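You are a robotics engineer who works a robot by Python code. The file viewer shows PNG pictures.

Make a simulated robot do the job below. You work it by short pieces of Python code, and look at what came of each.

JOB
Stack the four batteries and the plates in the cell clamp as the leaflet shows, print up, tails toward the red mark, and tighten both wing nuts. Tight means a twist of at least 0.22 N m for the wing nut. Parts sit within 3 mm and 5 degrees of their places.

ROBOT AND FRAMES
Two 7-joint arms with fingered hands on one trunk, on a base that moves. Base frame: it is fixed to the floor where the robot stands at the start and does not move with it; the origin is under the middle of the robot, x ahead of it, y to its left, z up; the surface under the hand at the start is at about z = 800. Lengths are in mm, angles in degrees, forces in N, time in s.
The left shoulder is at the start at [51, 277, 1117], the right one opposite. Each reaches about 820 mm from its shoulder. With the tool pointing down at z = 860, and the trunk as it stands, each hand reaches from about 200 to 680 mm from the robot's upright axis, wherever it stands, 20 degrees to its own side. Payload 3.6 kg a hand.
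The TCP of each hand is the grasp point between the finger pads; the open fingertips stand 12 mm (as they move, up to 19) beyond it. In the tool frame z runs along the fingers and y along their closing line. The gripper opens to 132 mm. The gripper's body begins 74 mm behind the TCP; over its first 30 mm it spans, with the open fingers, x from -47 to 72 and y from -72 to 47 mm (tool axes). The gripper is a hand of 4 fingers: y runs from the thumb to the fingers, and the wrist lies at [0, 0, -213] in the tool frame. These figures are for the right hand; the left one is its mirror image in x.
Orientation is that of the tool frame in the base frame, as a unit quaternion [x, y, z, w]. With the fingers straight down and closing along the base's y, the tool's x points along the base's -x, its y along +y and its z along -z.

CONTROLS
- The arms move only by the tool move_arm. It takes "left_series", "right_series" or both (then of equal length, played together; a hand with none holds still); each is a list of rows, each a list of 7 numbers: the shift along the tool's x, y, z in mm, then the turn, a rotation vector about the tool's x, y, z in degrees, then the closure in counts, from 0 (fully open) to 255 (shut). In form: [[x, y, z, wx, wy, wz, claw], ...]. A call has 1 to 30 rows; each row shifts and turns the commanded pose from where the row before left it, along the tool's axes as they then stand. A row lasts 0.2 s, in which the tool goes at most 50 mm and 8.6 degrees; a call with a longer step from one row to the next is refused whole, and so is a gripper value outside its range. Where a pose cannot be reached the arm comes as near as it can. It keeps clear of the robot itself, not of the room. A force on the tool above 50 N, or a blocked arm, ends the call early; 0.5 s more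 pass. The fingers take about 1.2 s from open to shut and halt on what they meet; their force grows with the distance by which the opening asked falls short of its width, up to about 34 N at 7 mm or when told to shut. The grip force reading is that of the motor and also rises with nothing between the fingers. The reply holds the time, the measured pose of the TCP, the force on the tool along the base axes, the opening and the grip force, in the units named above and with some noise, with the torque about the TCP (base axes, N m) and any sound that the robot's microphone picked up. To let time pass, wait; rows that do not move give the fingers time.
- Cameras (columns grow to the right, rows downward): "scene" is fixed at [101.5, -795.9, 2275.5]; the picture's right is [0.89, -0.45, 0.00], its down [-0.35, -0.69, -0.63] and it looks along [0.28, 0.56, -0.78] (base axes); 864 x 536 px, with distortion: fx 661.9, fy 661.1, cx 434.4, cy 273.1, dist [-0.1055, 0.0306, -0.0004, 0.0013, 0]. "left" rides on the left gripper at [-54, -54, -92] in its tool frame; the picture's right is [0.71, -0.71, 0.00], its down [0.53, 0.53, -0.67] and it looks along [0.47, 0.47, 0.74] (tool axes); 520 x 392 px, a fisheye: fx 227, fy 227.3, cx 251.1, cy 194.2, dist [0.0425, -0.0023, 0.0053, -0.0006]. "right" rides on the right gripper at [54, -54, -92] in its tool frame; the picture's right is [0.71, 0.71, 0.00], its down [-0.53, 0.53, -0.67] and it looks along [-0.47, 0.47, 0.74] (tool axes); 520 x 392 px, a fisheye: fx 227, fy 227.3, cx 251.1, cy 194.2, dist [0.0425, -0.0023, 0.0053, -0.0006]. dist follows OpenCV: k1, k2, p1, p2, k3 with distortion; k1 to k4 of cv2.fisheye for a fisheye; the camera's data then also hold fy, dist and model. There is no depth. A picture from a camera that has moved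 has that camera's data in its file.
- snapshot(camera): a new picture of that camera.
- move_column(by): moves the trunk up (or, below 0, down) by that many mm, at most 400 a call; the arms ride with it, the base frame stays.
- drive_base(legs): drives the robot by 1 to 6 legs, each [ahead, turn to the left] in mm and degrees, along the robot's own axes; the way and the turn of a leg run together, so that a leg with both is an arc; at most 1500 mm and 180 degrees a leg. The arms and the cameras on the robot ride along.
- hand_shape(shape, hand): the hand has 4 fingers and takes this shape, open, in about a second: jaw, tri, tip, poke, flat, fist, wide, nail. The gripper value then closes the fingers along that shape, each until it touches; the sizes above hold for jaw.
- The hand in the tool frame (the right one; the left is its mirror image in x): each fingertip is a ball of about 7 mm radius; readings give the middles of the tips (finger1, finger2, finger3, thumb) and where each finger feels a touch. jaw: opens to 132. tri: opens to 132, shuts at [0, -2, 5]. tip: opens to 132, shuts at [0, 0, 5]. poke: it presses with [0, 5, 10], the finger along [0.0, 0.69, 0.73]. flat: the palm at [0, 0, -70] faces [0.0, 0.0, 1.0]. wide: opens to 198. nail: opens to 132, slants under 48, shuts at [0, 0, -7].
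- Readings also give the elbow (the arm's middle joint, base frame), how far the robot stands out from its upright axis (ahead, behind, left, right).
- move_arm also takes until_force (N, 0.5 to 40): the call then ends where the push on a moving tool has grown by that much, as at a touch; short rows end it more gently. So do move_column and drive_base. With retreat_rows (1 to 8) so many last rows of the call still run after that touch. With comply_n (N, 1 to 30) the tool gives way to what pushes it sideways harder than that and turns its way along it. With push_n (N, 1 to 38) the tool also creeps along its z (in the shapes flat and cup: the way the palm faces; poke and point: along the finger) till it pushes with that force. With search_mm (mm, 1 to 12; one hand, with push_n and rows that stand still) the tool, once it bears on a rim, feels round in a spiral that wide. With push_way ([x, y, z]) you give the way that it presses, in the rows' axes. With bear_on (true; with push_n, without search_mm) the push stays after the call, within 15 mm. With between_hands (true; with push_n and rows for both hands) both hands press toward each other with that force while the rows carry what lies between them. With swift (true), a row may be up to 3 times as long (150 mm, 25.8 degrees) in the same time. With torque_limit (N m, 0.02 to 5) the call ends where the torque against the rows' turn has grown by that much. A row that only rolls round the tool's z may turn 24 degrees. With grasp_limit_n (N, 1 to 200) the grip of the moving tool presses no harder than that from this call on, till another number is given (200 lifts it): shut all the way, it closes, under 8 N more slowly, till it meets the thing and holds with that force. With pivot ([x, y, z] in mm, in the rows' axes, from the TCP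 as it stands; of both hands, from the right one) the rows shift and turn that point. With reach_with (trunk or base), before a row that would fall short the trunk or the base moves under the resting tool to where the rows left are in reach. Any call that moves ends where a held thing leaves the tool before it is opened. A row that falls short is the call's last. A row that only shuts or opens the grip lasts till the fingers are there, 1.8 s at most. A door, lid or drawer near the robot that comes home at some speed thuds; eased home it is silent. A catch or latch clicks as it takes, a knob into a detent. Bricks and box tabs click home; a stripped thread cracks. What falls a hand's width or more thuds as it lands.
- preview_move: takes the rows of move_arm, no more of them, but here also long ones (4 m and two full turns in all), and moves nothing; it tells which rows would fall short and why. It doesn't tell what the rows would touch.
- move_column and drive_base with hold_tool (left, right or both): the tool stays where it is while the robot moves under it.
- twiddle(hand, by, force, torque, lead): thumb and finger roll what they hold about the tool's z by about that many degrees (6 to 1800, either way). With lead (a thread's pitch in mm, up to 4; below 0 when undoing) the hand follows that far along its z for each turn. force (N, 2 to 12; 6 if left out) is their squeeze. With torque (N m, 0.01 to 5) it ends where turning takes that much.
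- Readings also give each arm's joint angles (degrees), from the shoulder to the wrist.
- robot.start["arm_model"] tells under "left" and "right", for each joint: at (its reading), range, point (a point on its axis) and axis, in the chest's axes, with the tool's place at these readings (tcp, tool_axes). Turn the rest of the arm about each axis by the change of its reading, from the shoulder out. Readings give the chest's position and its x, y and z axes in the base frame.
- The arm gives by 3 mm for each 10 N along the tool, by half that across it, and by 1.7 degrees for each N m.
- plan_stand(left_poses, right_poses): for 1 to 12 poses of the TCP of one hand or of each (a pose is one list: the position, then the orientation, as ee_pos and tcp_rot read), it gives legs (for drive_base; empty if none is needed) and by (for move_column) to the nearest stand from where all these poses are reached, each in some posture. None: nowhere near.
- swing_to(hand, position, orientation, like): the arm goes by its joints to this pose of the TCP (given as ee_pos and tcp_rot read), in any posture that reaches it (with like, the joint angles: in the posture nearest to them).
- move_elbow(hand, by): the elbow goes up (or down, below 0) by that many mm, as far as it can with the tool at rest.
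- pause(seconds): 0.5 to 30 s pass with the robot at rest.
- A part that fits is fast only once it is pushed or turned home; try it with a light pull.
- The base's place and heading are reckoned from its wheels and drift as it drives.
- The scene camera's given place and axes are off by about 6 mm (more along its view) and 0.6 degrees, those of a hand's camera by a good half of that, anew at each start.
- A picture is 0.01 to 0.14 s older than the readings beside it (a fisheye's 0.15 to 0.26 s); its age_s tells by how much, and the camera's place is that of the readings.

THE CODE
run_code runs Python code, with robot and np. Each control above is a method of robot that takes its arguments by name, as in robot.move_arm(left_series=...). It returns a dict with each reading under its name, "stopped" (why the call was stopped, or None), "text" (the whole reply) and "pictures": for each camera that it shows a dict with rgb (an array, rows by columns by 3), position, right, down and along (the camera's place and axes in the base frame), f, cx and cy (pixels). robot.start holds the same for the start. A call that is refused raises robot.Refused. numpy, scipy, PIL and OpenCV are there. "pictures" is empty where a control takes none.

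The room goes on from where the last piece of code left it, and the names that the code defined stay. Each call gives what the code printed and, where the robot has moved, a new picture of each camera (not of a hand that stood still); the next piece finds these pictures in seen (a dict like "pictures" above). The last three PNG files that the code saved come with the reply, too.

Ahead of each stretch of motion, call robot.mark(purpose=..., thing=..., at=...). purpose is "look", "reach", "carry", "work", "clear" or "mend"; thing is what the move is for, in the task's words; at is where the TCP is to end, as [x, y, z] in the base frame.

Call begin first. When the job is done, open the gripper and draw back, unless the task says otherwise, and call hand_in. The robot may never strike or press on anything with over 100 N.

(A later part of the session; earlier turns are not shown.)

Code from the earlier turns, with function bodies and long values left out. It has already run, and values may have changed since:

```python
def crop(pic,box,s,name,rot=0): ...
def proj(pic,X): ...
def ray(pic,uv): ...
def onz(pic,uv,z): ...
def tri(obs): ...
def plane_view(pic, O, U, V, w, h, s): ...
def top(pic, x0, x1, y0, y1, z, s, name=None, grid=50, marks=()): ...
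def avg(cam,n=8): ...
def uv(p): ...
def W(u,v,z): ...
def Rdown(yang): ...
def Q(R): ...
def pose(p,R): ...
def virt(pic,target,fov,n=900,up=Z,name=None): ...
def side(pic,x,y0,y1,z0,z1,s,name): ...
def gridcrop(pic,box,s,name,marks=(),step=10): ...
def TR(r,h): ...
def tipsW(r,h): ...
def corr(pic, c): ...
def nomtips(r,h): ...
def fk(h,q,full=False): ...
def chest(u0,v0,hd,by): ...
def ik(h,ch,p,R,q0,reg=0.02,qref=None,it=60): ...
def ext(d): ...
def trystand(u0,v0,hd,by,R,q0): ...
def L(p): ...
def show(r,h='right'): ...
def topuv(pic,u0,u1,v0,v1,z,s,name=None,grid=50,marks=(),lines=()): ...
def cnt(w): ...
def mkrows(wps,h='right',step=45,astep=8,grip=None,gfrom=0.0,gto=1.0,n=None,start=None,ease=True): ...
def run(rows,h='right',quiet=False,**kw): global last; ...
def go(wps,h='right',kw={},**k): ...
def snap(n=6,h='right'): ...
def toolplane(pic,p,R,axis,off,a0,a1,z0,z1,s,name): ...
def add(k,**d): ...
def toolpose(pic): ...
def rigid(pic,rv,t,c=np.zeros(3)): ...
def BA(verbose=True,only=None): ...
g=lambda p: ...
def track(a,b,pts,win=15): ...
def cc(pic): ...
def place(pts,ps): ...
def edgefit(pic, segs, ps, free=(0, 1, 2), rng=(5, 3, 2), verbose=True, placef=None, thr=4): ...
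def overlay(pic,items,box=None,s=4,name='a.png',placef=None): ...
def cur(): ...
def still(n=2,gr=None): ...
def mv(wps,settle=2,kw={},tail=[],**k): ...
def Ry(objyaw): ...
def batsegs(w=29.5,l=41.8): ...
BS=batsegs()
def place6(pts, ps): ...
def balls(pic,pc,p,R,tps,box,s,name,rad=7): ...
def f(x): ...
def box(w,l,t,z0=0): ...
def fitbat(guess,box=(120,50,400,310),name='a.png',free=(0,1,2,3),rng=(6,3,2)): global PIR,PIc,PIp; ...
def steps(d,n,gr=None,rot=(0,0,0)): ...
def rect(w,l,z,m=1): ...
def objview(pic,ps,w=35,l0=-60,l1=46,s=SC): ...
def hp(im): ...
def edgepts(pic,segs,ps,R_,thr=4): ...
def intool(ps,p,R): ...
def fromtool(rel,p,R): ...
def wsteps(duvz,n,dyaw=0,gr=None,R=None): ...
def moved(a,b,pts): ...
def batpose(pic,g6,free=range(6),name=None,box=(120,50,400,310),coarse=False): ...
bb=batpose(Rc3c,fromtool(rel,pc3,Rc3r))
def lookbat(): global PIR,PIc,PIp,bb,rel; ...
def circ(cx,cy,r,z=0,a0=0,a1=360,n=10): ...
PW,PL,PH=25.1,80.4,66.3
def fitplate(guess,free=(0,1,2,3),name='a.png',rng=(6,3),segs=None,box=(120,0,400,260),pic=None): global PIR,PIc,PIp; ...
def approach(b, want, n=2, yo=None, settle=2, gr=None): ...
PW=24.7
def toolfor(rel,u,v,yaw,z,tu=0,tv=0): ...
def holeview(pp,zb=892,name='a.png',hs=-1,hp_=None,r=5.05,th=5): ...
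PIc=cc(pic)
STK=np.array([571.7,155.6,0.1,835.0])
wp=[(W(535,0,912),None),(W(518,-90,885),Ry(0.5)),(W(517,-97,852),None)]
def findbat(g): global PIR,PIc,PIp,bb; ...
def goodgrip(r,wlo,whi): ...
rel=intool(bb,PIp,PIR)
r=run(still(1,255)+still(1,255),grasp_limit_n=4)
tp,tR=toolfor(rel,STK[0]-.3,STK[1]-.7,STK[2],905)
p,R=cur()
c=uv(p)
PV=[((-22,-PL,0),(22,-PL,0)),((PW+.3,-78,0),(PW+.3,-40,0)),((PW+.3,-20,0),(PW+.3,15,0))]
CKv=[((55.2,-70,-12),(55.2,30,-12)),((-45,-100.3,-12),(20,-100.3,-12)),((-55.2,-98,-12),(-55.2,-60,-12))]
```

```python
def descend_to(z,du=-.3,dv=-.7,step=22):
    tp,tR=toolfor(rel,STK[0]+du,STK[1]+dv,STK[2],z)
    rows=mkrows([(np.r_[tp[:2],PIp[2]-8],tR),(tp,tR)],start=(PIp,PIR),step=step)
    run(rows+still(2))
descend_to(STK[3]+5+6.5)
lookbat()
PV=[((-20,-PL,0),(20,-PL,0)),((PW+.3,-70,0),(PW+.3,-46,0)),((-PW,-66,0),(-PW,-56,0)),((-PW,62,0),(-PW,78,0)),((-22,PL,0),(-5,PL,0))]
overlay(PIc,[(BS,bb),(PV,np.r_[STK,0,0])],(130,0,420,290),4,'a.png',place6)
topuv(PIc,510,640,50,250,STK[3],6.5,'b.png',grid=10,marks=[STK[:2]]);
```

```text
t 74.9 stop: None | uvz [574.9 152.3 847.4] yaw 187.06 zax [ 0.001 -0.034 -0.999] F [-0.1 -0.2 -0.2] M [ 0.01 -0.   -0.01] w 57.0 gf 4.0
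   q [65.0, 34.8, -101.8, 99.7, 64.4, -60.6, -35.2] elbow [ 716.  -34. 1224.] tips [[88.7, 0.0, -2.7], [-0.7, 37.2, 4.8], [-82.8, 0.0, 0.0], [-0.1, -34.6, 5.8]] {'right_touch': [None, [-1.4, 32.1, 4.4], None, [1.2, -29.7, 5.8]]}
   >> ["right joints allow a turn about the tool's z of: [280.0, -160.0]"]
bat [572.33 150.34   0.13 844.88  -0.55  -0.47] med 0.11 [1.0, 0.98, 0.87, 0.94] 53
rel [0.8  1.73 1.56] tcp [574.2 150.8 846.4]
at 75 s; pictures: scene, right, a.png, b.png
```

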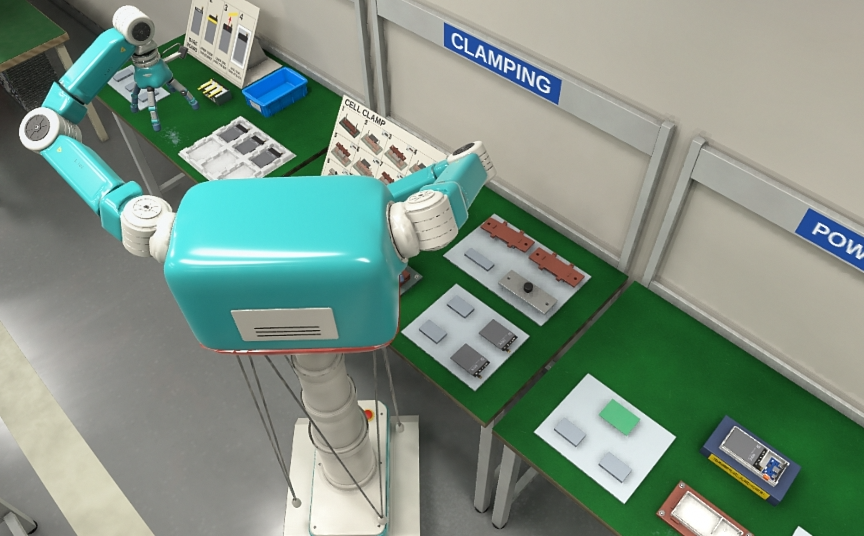

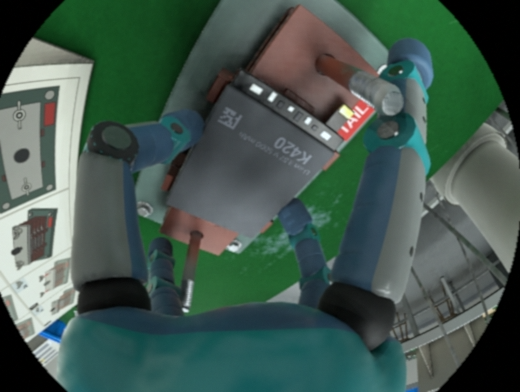

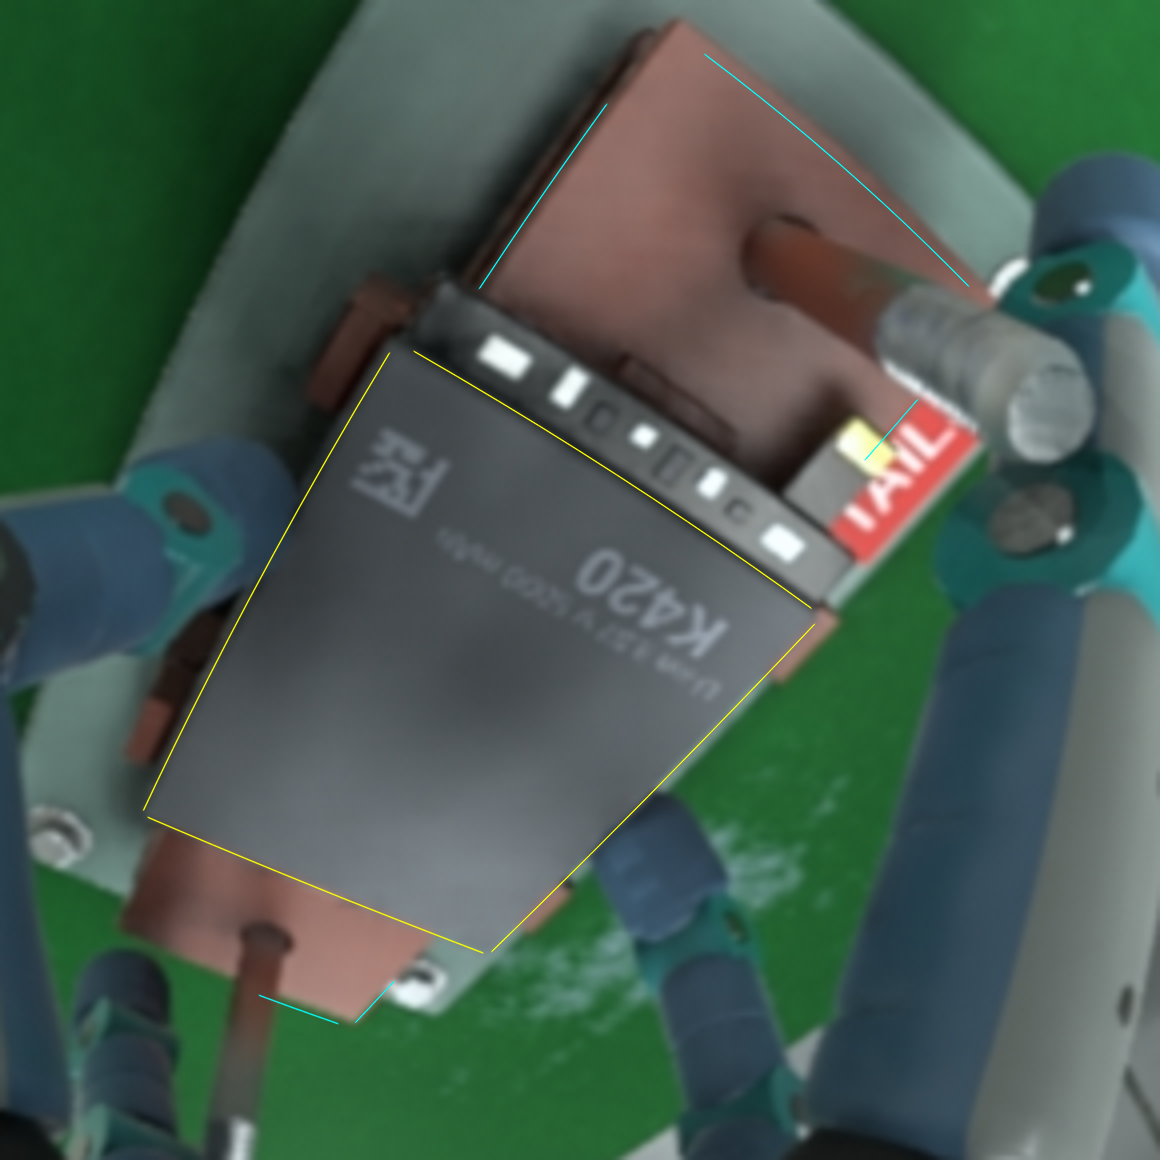

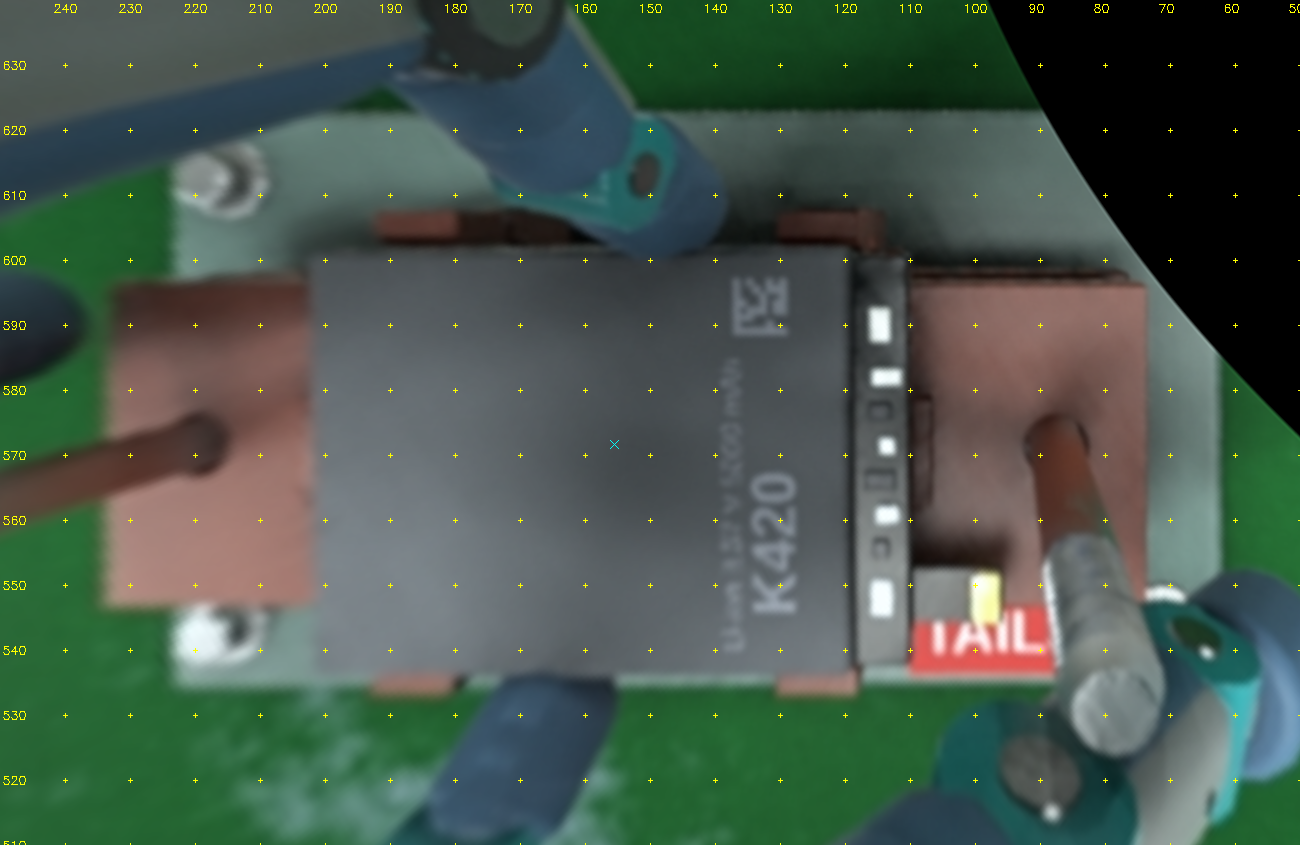

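```python
PV=[((-14,-PL,0),(22,-PL,0)),((PW+.2,-76,0),(PW+.2,-48,0)),((PW+.2,58,0),(PW+.2,76,0)),((-PW,53,0),(-PW,60,0)),((-PW,72,0),(-PW,78,0)),((-22,PL,0),(-8,PL,0)),((5,PL,0),(12,PL,0))]
def fitstack(g,name='a.png'):
    s_=edgefit(PIc,PV,np.r_[g,0,0],free=(0,1),placef=place6,rng=(6,3),verbose=False)
    s_=edgefit(PIc,PV,s_,free=(0,1,2,3),placef=place6,rng=(2,2))
    overlay(PIc,[(BS,bb),(PV,s_)],(130,0,420,290),4,name,place6)
    print('bat - plate',(bb[:4]-s_[:4]).round(2));return s_[:4]
sk=fitstack(STK+[0,-1.8,0,0],'b.png')
tp,tR=toolfor(rel,sk[0]-.3,sk[1]-.7,sk[2],sk[3]+5+4,tu=0.8)
run(mkrows([(tp,tR)],start=(PIp,PIR),n=2)+still(2))
lookbat();sk=fitstack(sk)
```

```text
fit [571.92 154.06   0.25 834.67   0.     0.  ] n 54 / 57 med 0.17 [0.1, -0.0, -0.2, 1.1, 0.5, 0.0, -0.2]
bat - plate [ 0.41 -3.72 -0.12 10.2 ]
t 75.8 stop: None | uvz [574.4 158.3 847.5] yaw 187.13 zax [-0.002 -0.017 -1.   ] F [ 0.7  0.2 -0.1] M [ 0.02  0.   -0.03] w 57.0 gf 4.1
   q [64.8, 34.9, -101.5, 99.6, 63.8, -59.8, -35.2] elbow [ 718.  -33. 1221.] tips [[88.7, 0.0, -2.7], [-0.7, 37.2, 4.8], [-82.8, 0.0, 0.0], [-0.1, -34.6, 5.8]] {'right_touch': [None, [-1.0, 31.5, 5.3], None, [1.0, -30.1, 6.1]]}
   >> ["right joints allow a turn about the tool's z of: [280.0, -160.0]"]
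bat [571.01 155.23   0.46 845.05   0.69   0.72] med 0.11 [1.0, 0.98, 0.87, 0.95] 66
rel [0.79 1.88 1.64] tcp [573.  155.6 846.7]
fit [571.54 154.72   0.19 835.67   0.     0.  ] n 51 / 57 med 0.2 [0.1, 0.0, -0.4, 1.4, 0.7, 0.0, -0.1]
bat - plate [-0.53  0.51  0.27  9.38]
at 76 s; pictures: scene, right, b.png, a.png
```

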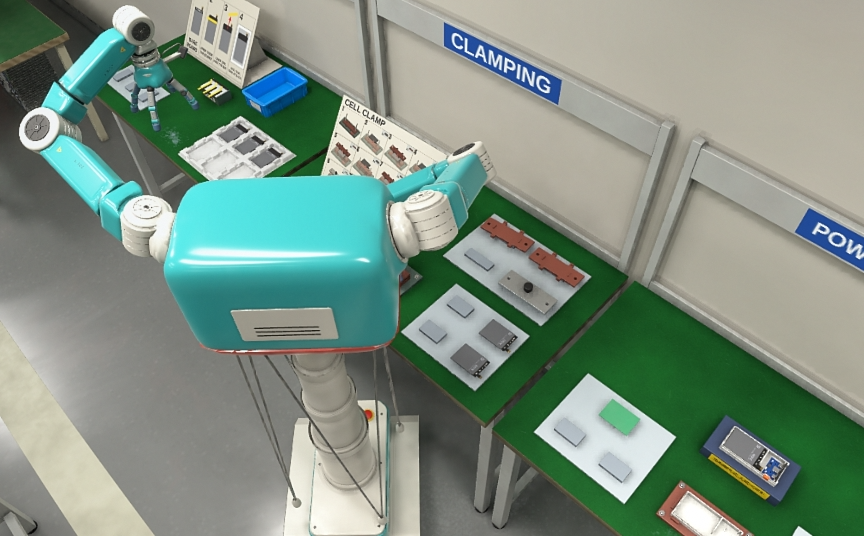

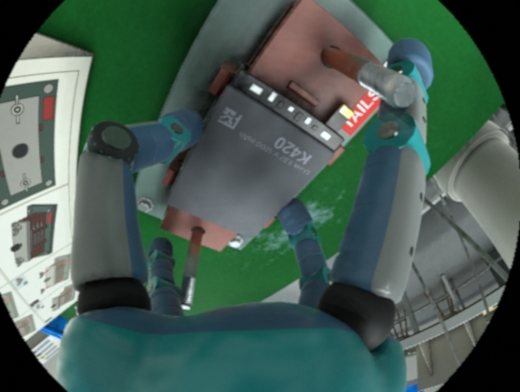

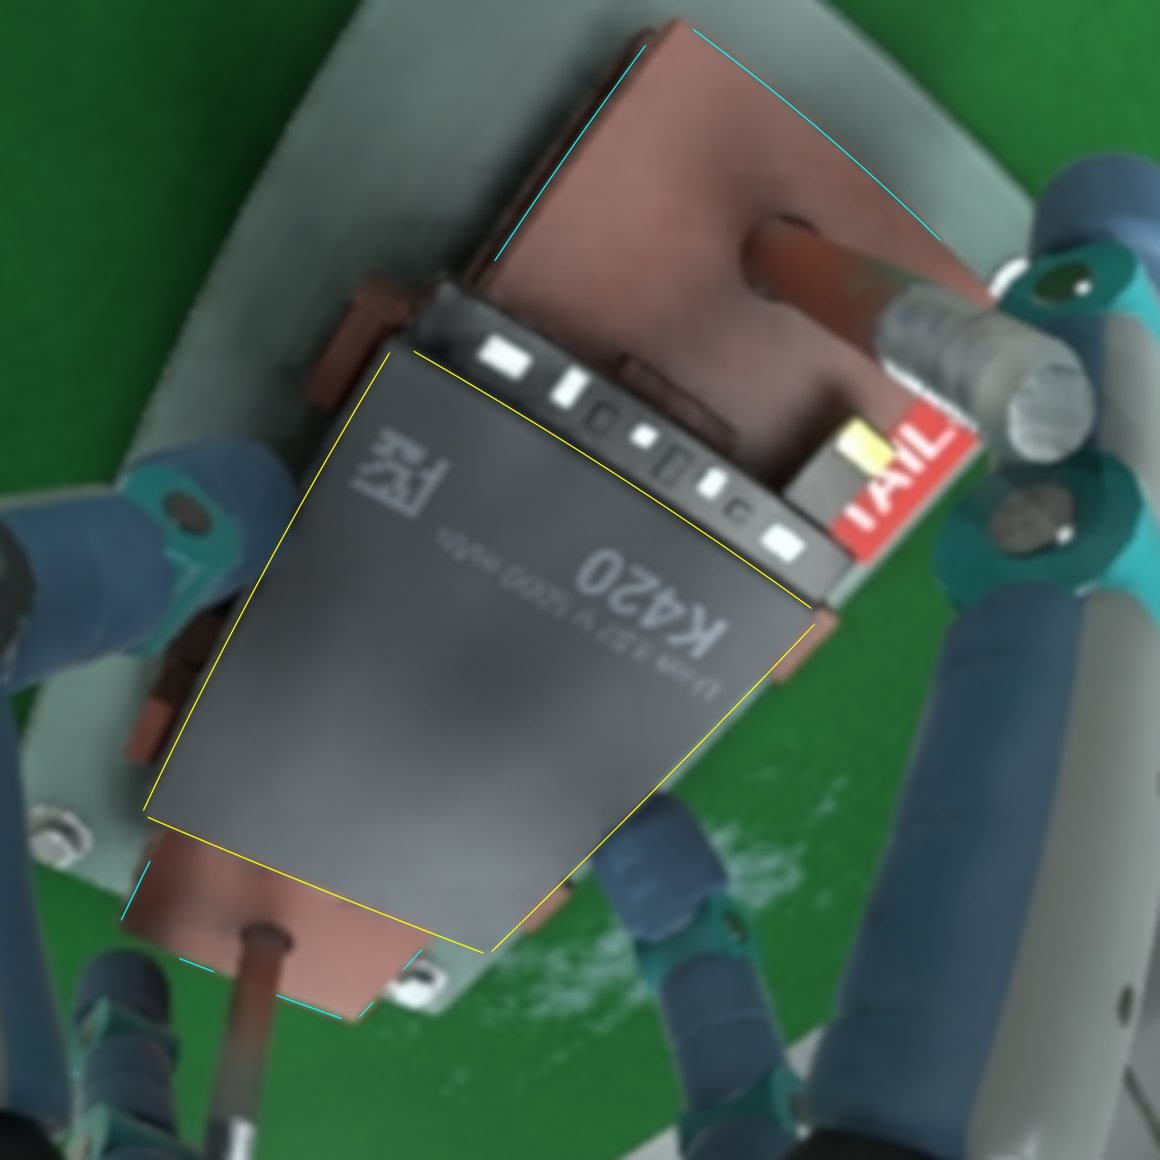

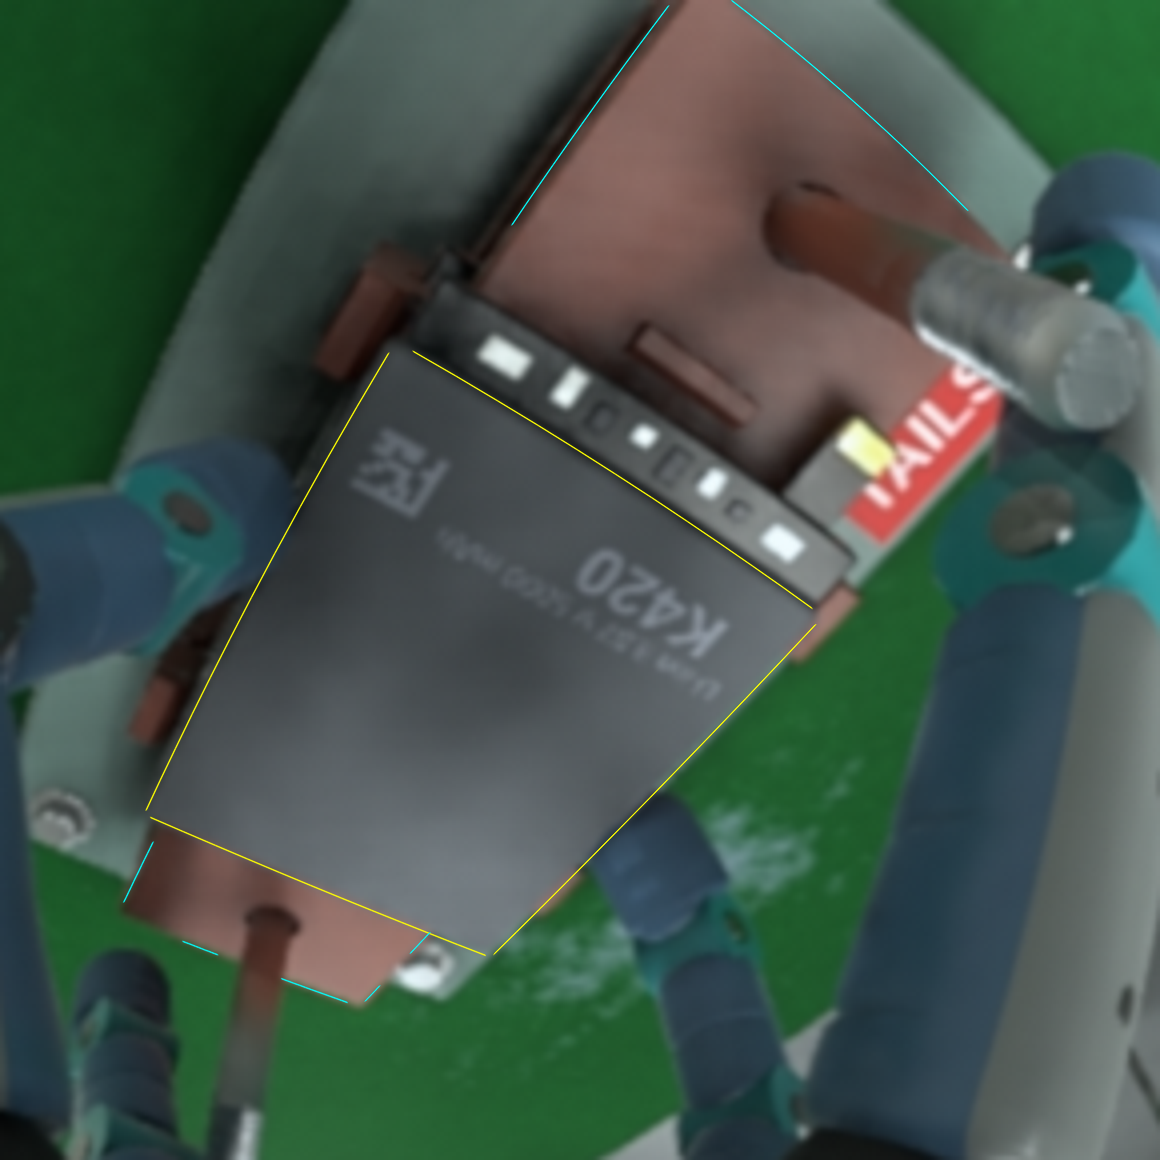

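```python
run(wsteps([0.25,-1.2,-0.8],1,-0.2)+wsteps([0,0,-4.0],3)+still(3))
lookbat();sk=fitstack(sk)
topuv(PIc,510,640,50,250,sk[3]+3,6.5,'b.png',grid=10,marks=[sk[:2]]);
```

```text
t 77.3 stop: None | uvz [573.3 155.8 842.5] yaw 187.13 zax [-0.002 -0.017 -1.   ] F [0.9 0.  1.1] M [-0.02 -0.02 -0.01] w 57.0 gf 3.8
   q [64.3, 34.5, -101.6, 98.9, 63.4, -59.5, -35.2] elbow [ 717.  -36. 1220.] tips [[88.7, 0.0, -2.7], [0.4, 36.2, 5.3], [-82.8, 0.0, 0.0], [-0.1, -34.6, 5.8]] {'right_touch': [None, [-1.2, 32.5, 4.9], None, [1.1, -29.4, 5.8]]}
   >> ["right joints allow a turn about the tool's z of: [280.0, -160.0]"]
bat [572.51 154.14   0.04 841.42   0.12   0.06] med 0.06 [1.0, 0.99, 0.96, 0.94] 69
rel [0.87 1.62 1.01] tcp [574.3 154.7 842.4]
fit [572.94 154.56   0.25 836.13   0.     0.  ] n 51 / 57 med 0.18 [0.1, -0.0, -0.5, 0.6, 0.4, 0.0, -0.2]
bat - plate [-0.43 -0.42 -0.21  5.29]
at 77 s; pictures: scene, right, a.png, b.png
```

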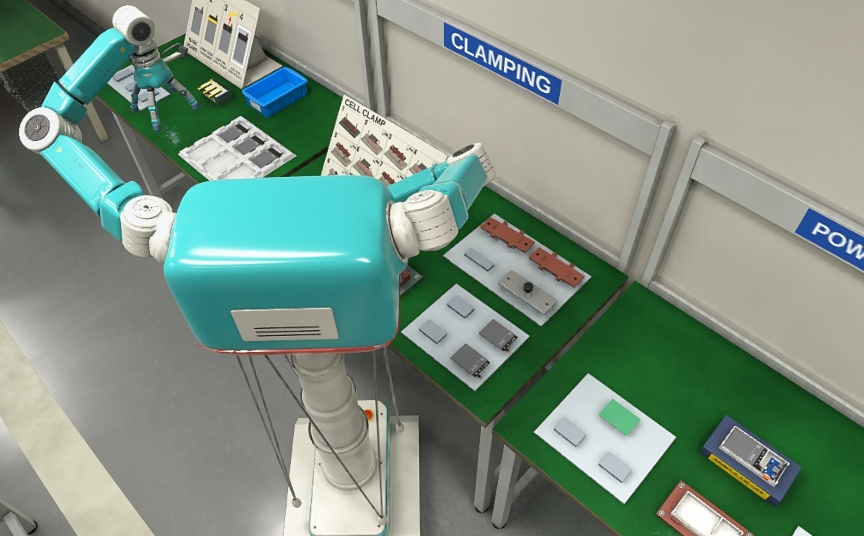

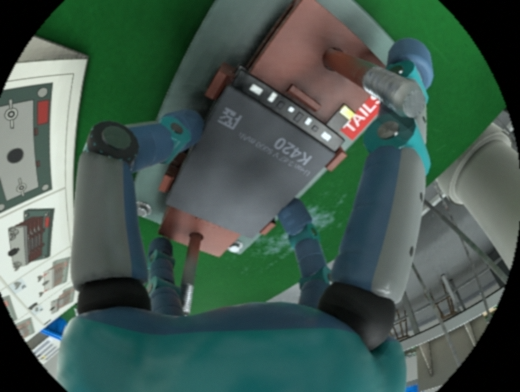

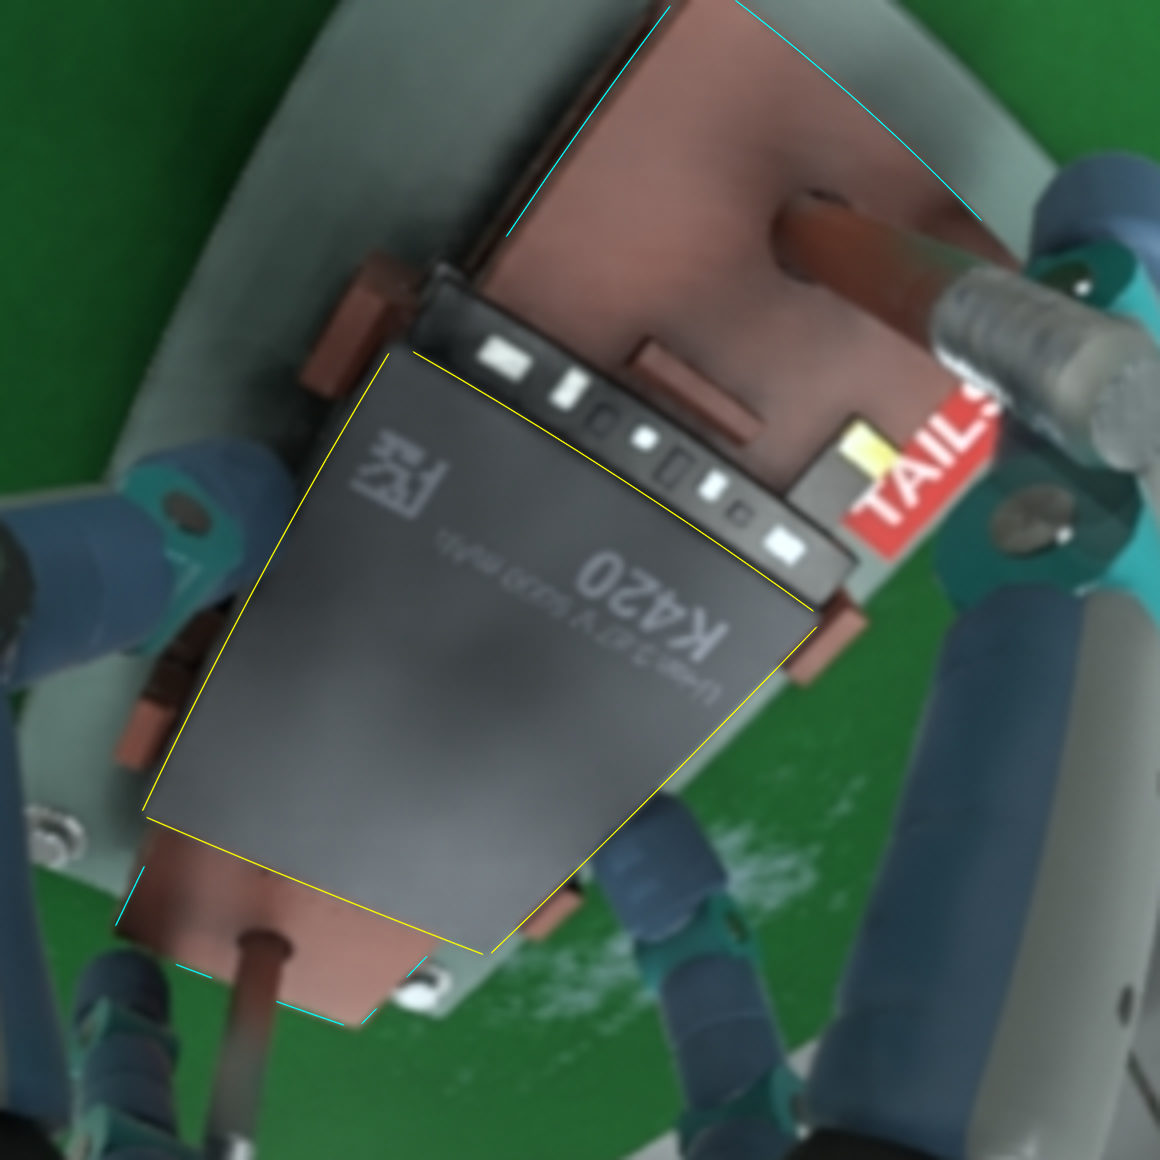

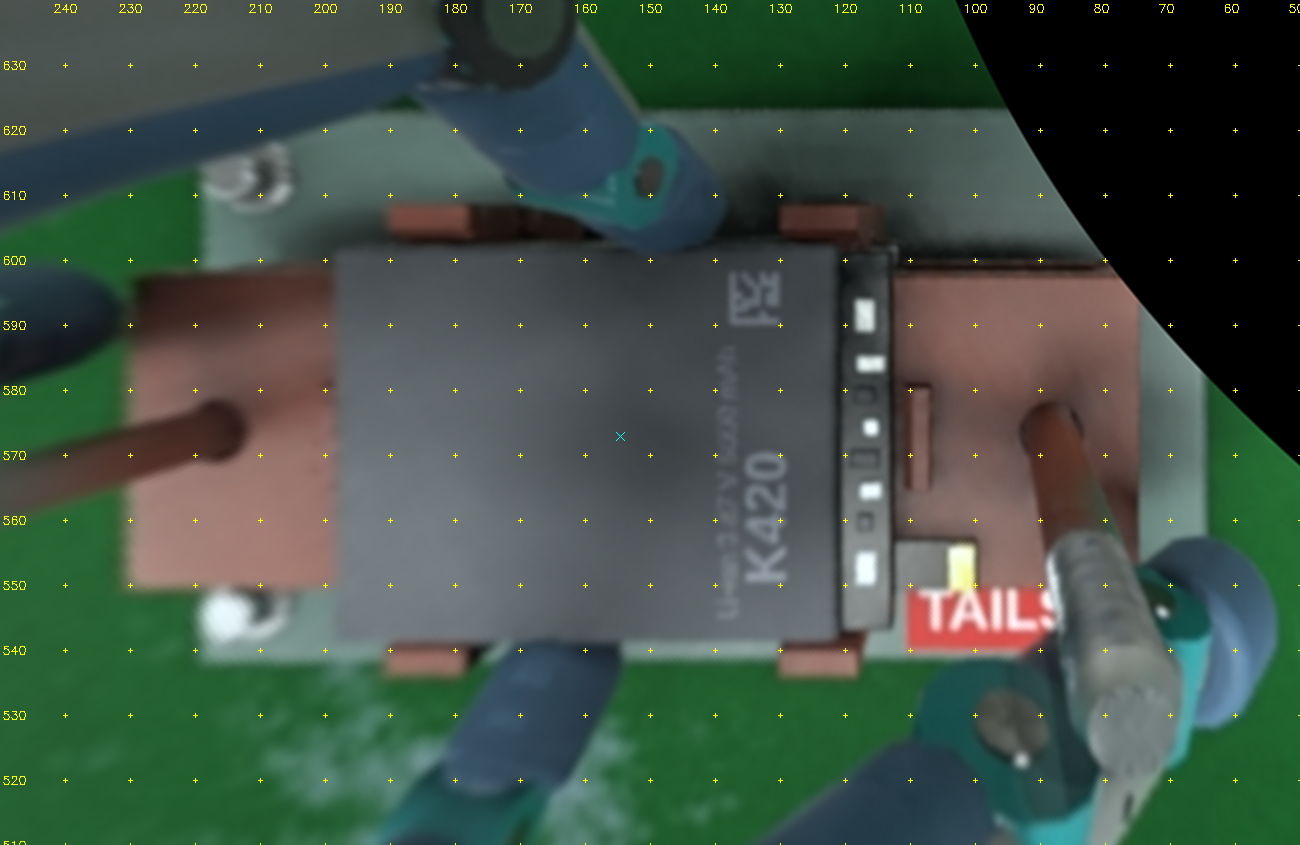

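```python
def release(thing,w=74,zt=912):
    robot.mark(purpose='clear',thing=thing,at=L(W(572,155,zt)))
    gg=cnt(w);dz=zt-cur()[0][2]
    run(still(2,gg)+wsteps([0,0,10],1,gr=gg)+wsteps([0,0,dz-18],2,gr=gg)+wsteps([0,0,8],1,gr=gg)+still(1,gg))
release('second battery')
K4,_,_=snap(4);K4c=cc(K4)
topuv(K4c,510,640,50,260,839,6,'b.png',grid=10);
robot.mark(purpose='reach',thing='second plate',at=L(W(911,-18,825)))
wp=[(W(680,35,922),None),(W(870,-15,905),Ry(5)),(W(910,-18,865),None)]
print(robot.preview_move(right_series=mkrows(wp,start=cur()))['text'])
mv(wp,grip=cnt(70))
K5,_,_=snap(8);K5c=cc(K5)
PSfull=[((-PW,a,0),(-PW,b_,0)) for a,b_ in((-78,-39),(-21,21),(39,78))]+[((-23,PL,0),(23,PL,0)),((-23,-PL,0),(23,-PL,0))]
pp=fitplate([910,-18,5,822.5],pic=K5,segs=PSfull)
gridcrop(K5,(0,170,200,330),6,'c.png')
```

```text
t 79.8 stop: None | uvz [574.2 155.3 912.9] yaw 187.13 zax [-0.002 -0.017 -1.   ] F [ 0.9  0.6 -0.4] M [-0.03 -0.02 -0.01] w 73.8 gf 0.0
   q [70.4, 40.2, -98.2, 109.7, 68.1, -65.1, -32.9] elbow [ 735.  -42. 1261.] tips [[94.4, 0.1, -7.3], [-1.1, 43.4, 4.7], [-90.4, 0.2, -4.7], [0.4, -44.0, 5.3]] {}
   >> ["right joints allow a turn about the tool's z of: [250.0, -150.0]"]
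every row is in reach
right fingertips at the last pose, as now bent (base frame): [[881.0, 192.0, 870.0], [822.0, 277.0, 859.0], [848.0, 373.0, 869.0], [907.0, 293.0, 858.0]]
t 82.5 stop: None | uvz [909.4 -17.8 863.9] yaw 190.07 zax [-0.005  0.009 -1.   ] F [-0.   1.1 -0.7] M [ 0.02 -0.02 -0.01] w 70.9 gf 0.1
   q [58.5, 63.8, -97.5, 64.7, 103.7, -48.8, -117.0] elbow [ 756. -180. 1264.] tips [[94.4, 0.1, -7.3], [-0.7, 42.6, 5.0], [-94.2, 0.1, -6.6], [-1.0, -41.5, 4.5]] {}
   >> ["right joints allow a turn about the tool's z of: [310.0, -50.0]"]
   cam-derived [908.8 -16.9 864.6] 190.01
fit [908.51 -17.43   5.19 823.44   0.     0.  ] n 50 / 141 med 0.09 [None, None, None, 0.0, -0.0, None, None, None, 0.0, None, None, None, None, 0.5, None, None, None, None, None, None, 1.1, -0.8, None]
in tool [ 0.8  -0.19 41.18] rel yaw -14.58
at 83 s; pictures: scene, right, b.png, a.png, c.png
```

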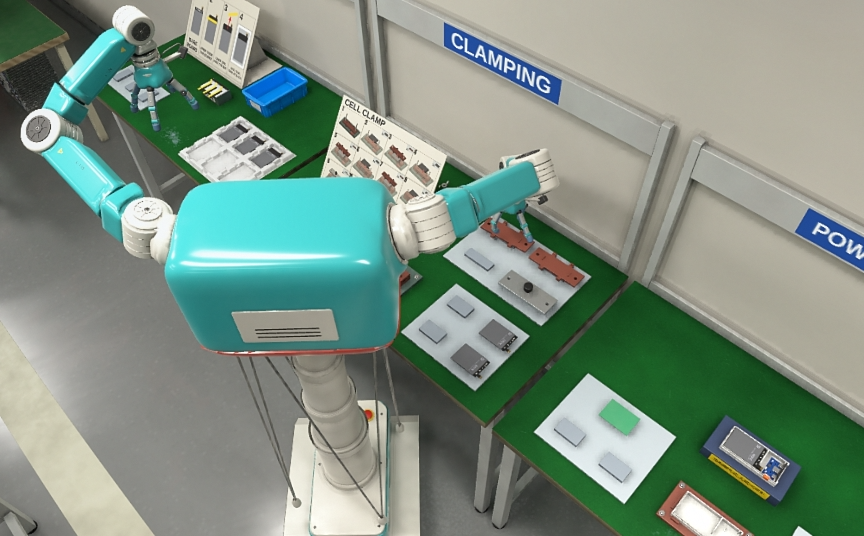

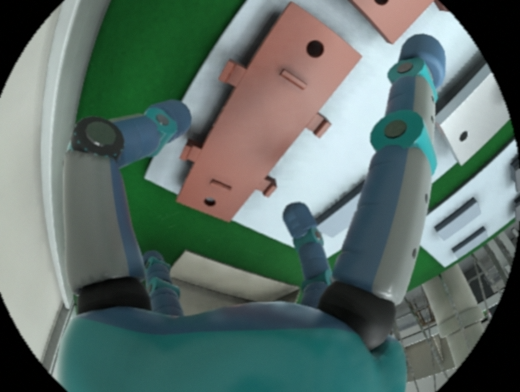

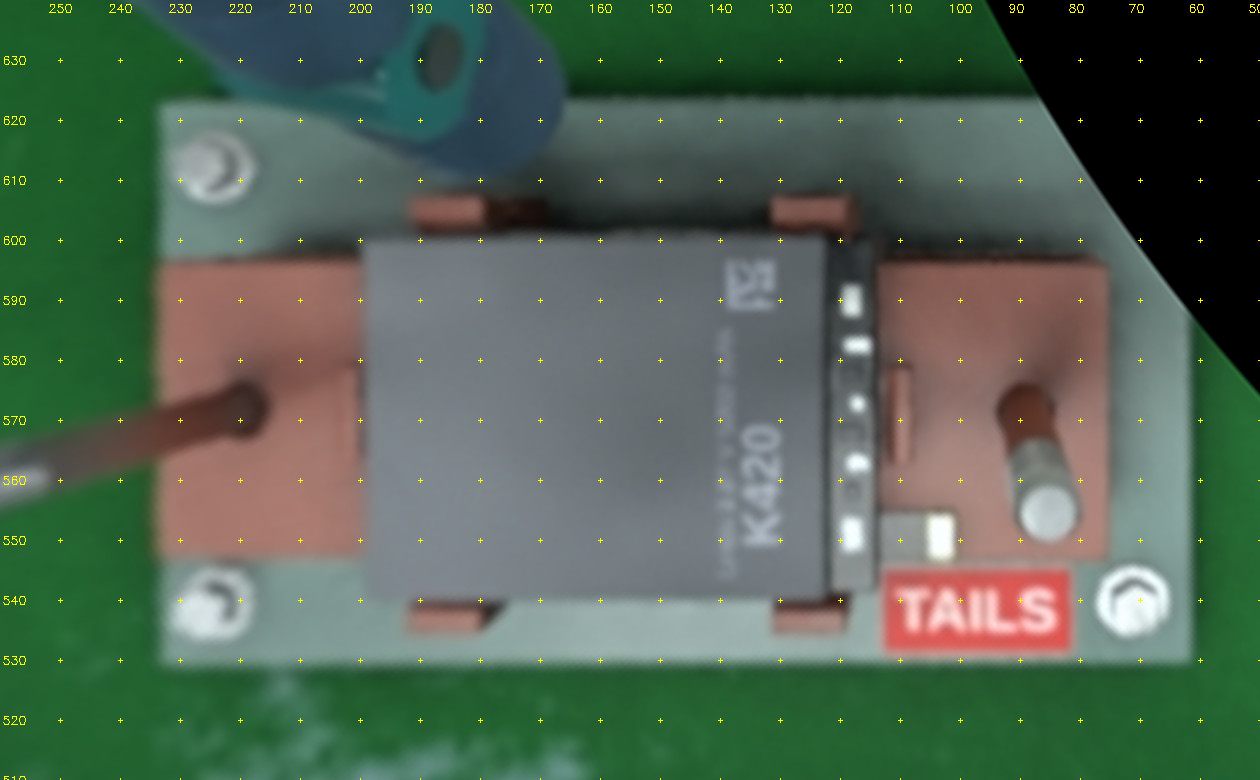

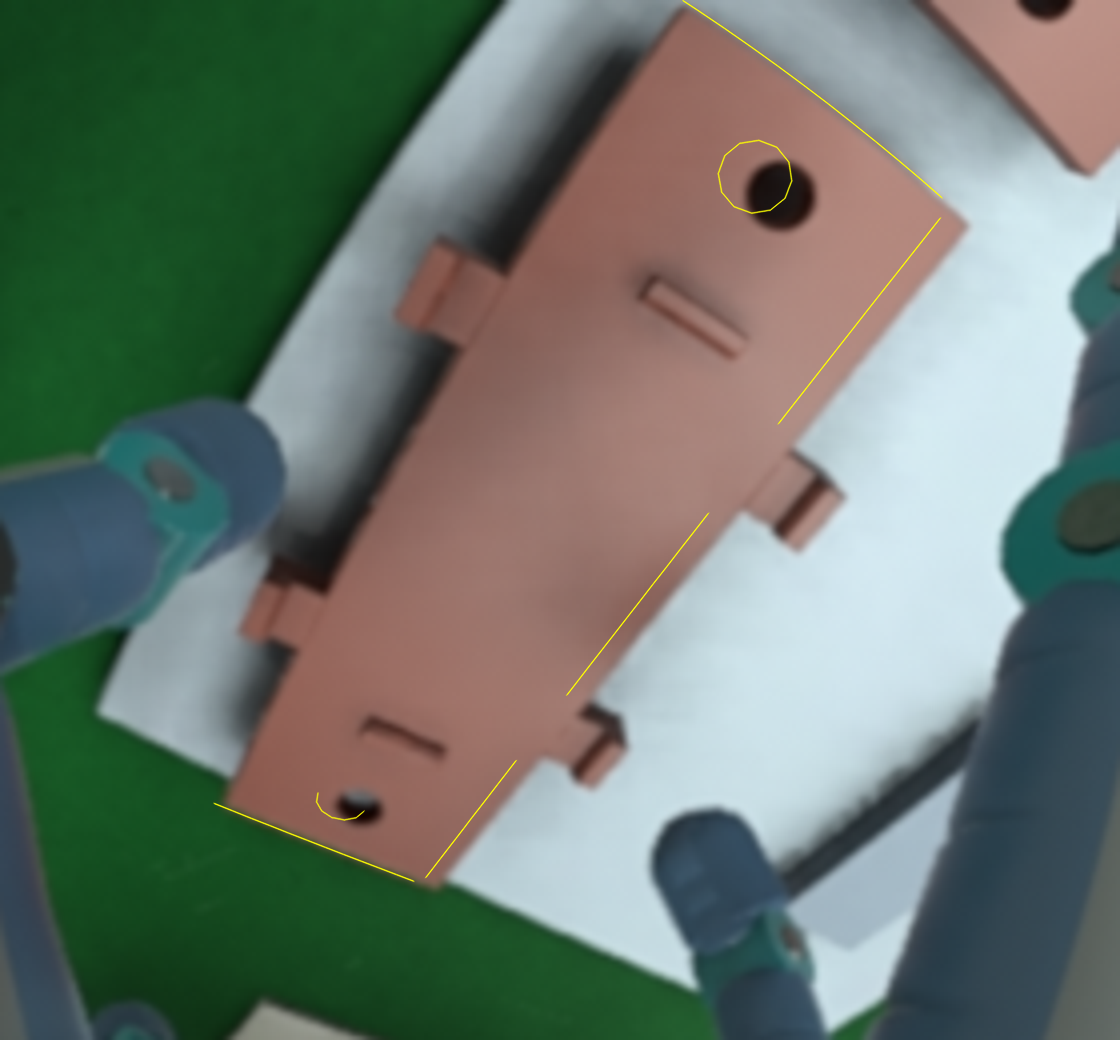

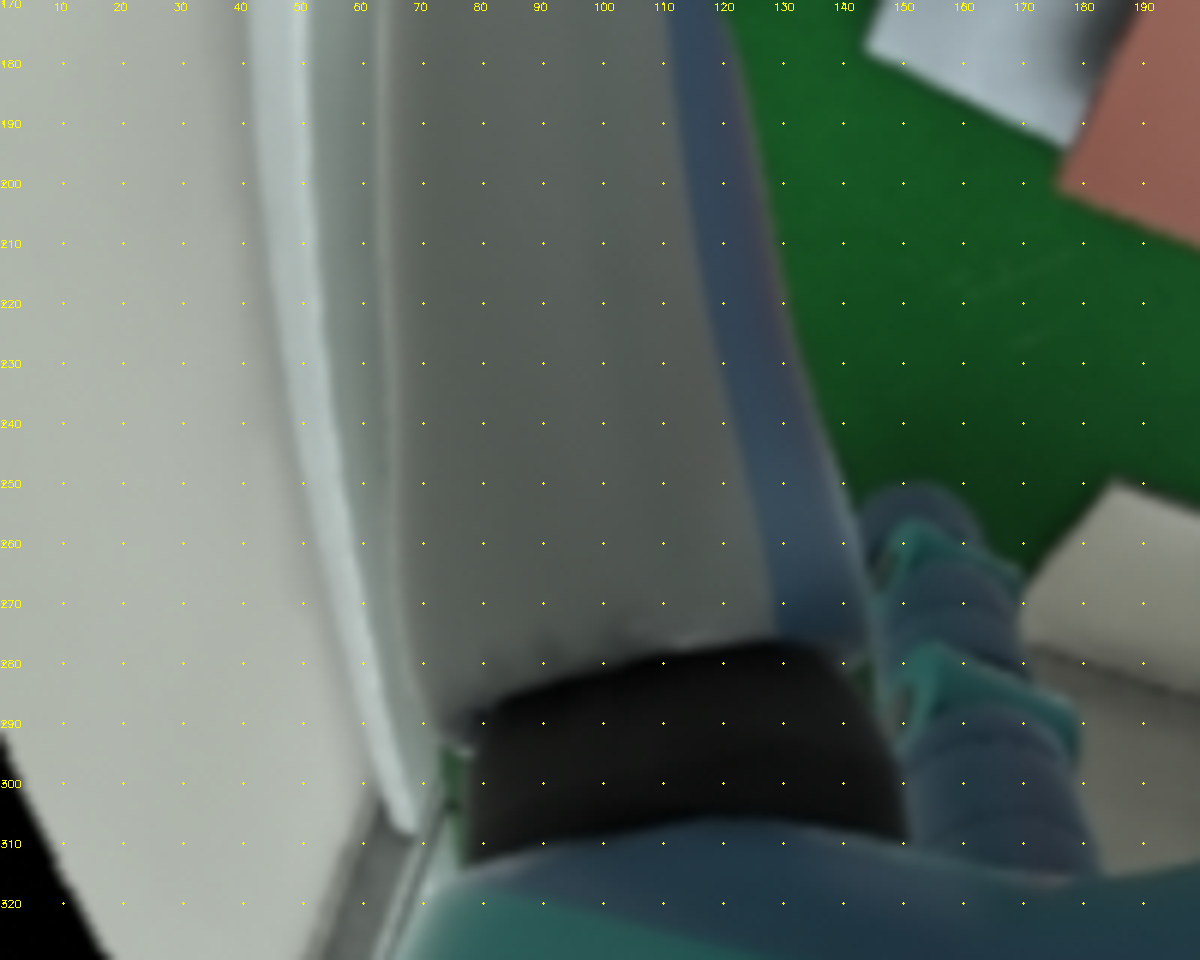

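```python
pp=fitplate([904,-18,5,823],pic=K5,segs=PSfull,name='b.png')
approach(pp,[0,2.3,2.0])
pp=fitplate(pp,box=(100,0,440,300))
```

```text
fit [904.21 -17.78   4.95 823.32   0.     0.  ] n 141 / 141 med 0.1 [0.0, -0.0, -0.0, 0.1, 0.0, 0.2, 0.1, 0.2, 0.1, 0.2, 0.2, 0.3, 0.4, 0.3, 0.3, 0.2, 0.2, 0.6, 0.7, 0.7, 0.5, 0.5, 0.5]
in tool [ 1.85  4.   41.33] rel yaw -14.35
t 83.6 stop: None | uvz [908.7 -19.5 825. ] yaw 190.55 zax [ 0.001 -0.002 -1.   ] F [ 0.  -0.2  0. ] M [-0.04 -0.02  0.01] w 70.9 gf 0.0
   q [54.6, 57.9, -97.3, 56.4, 104.9, -46.1, -120.7] elbow [ 749. -167. 1235.] tips [[94.4, 0.1, -7.3], [-0.7, 42.6, 5.0], [-94.2, 0.1, -6.6], [-1.0, -41.5, 4.5]] {}
   >> ["right joints allow a turn about the tool's z of: [310.0, -50.0]"]
fit [903.71 -18.86   5.15 822.26   0.     0.  ] n 117 / 117 med 0.19 [0.0, 0.2, -0.1, 0.1, -0.0, -0.2, -0.0, 0.3, -0.0, -0.0, 0.1, 0.2, 0.2, 0.0, -0.1, 0.1, -0.1, 0.8, 0.7, 0.7, 0.5, 0.3, 0.4]
in tool [0.1  3.62 1.51] rel yaw -13.87
at 84 s; pictures: scene, right, b.png, a.png
```

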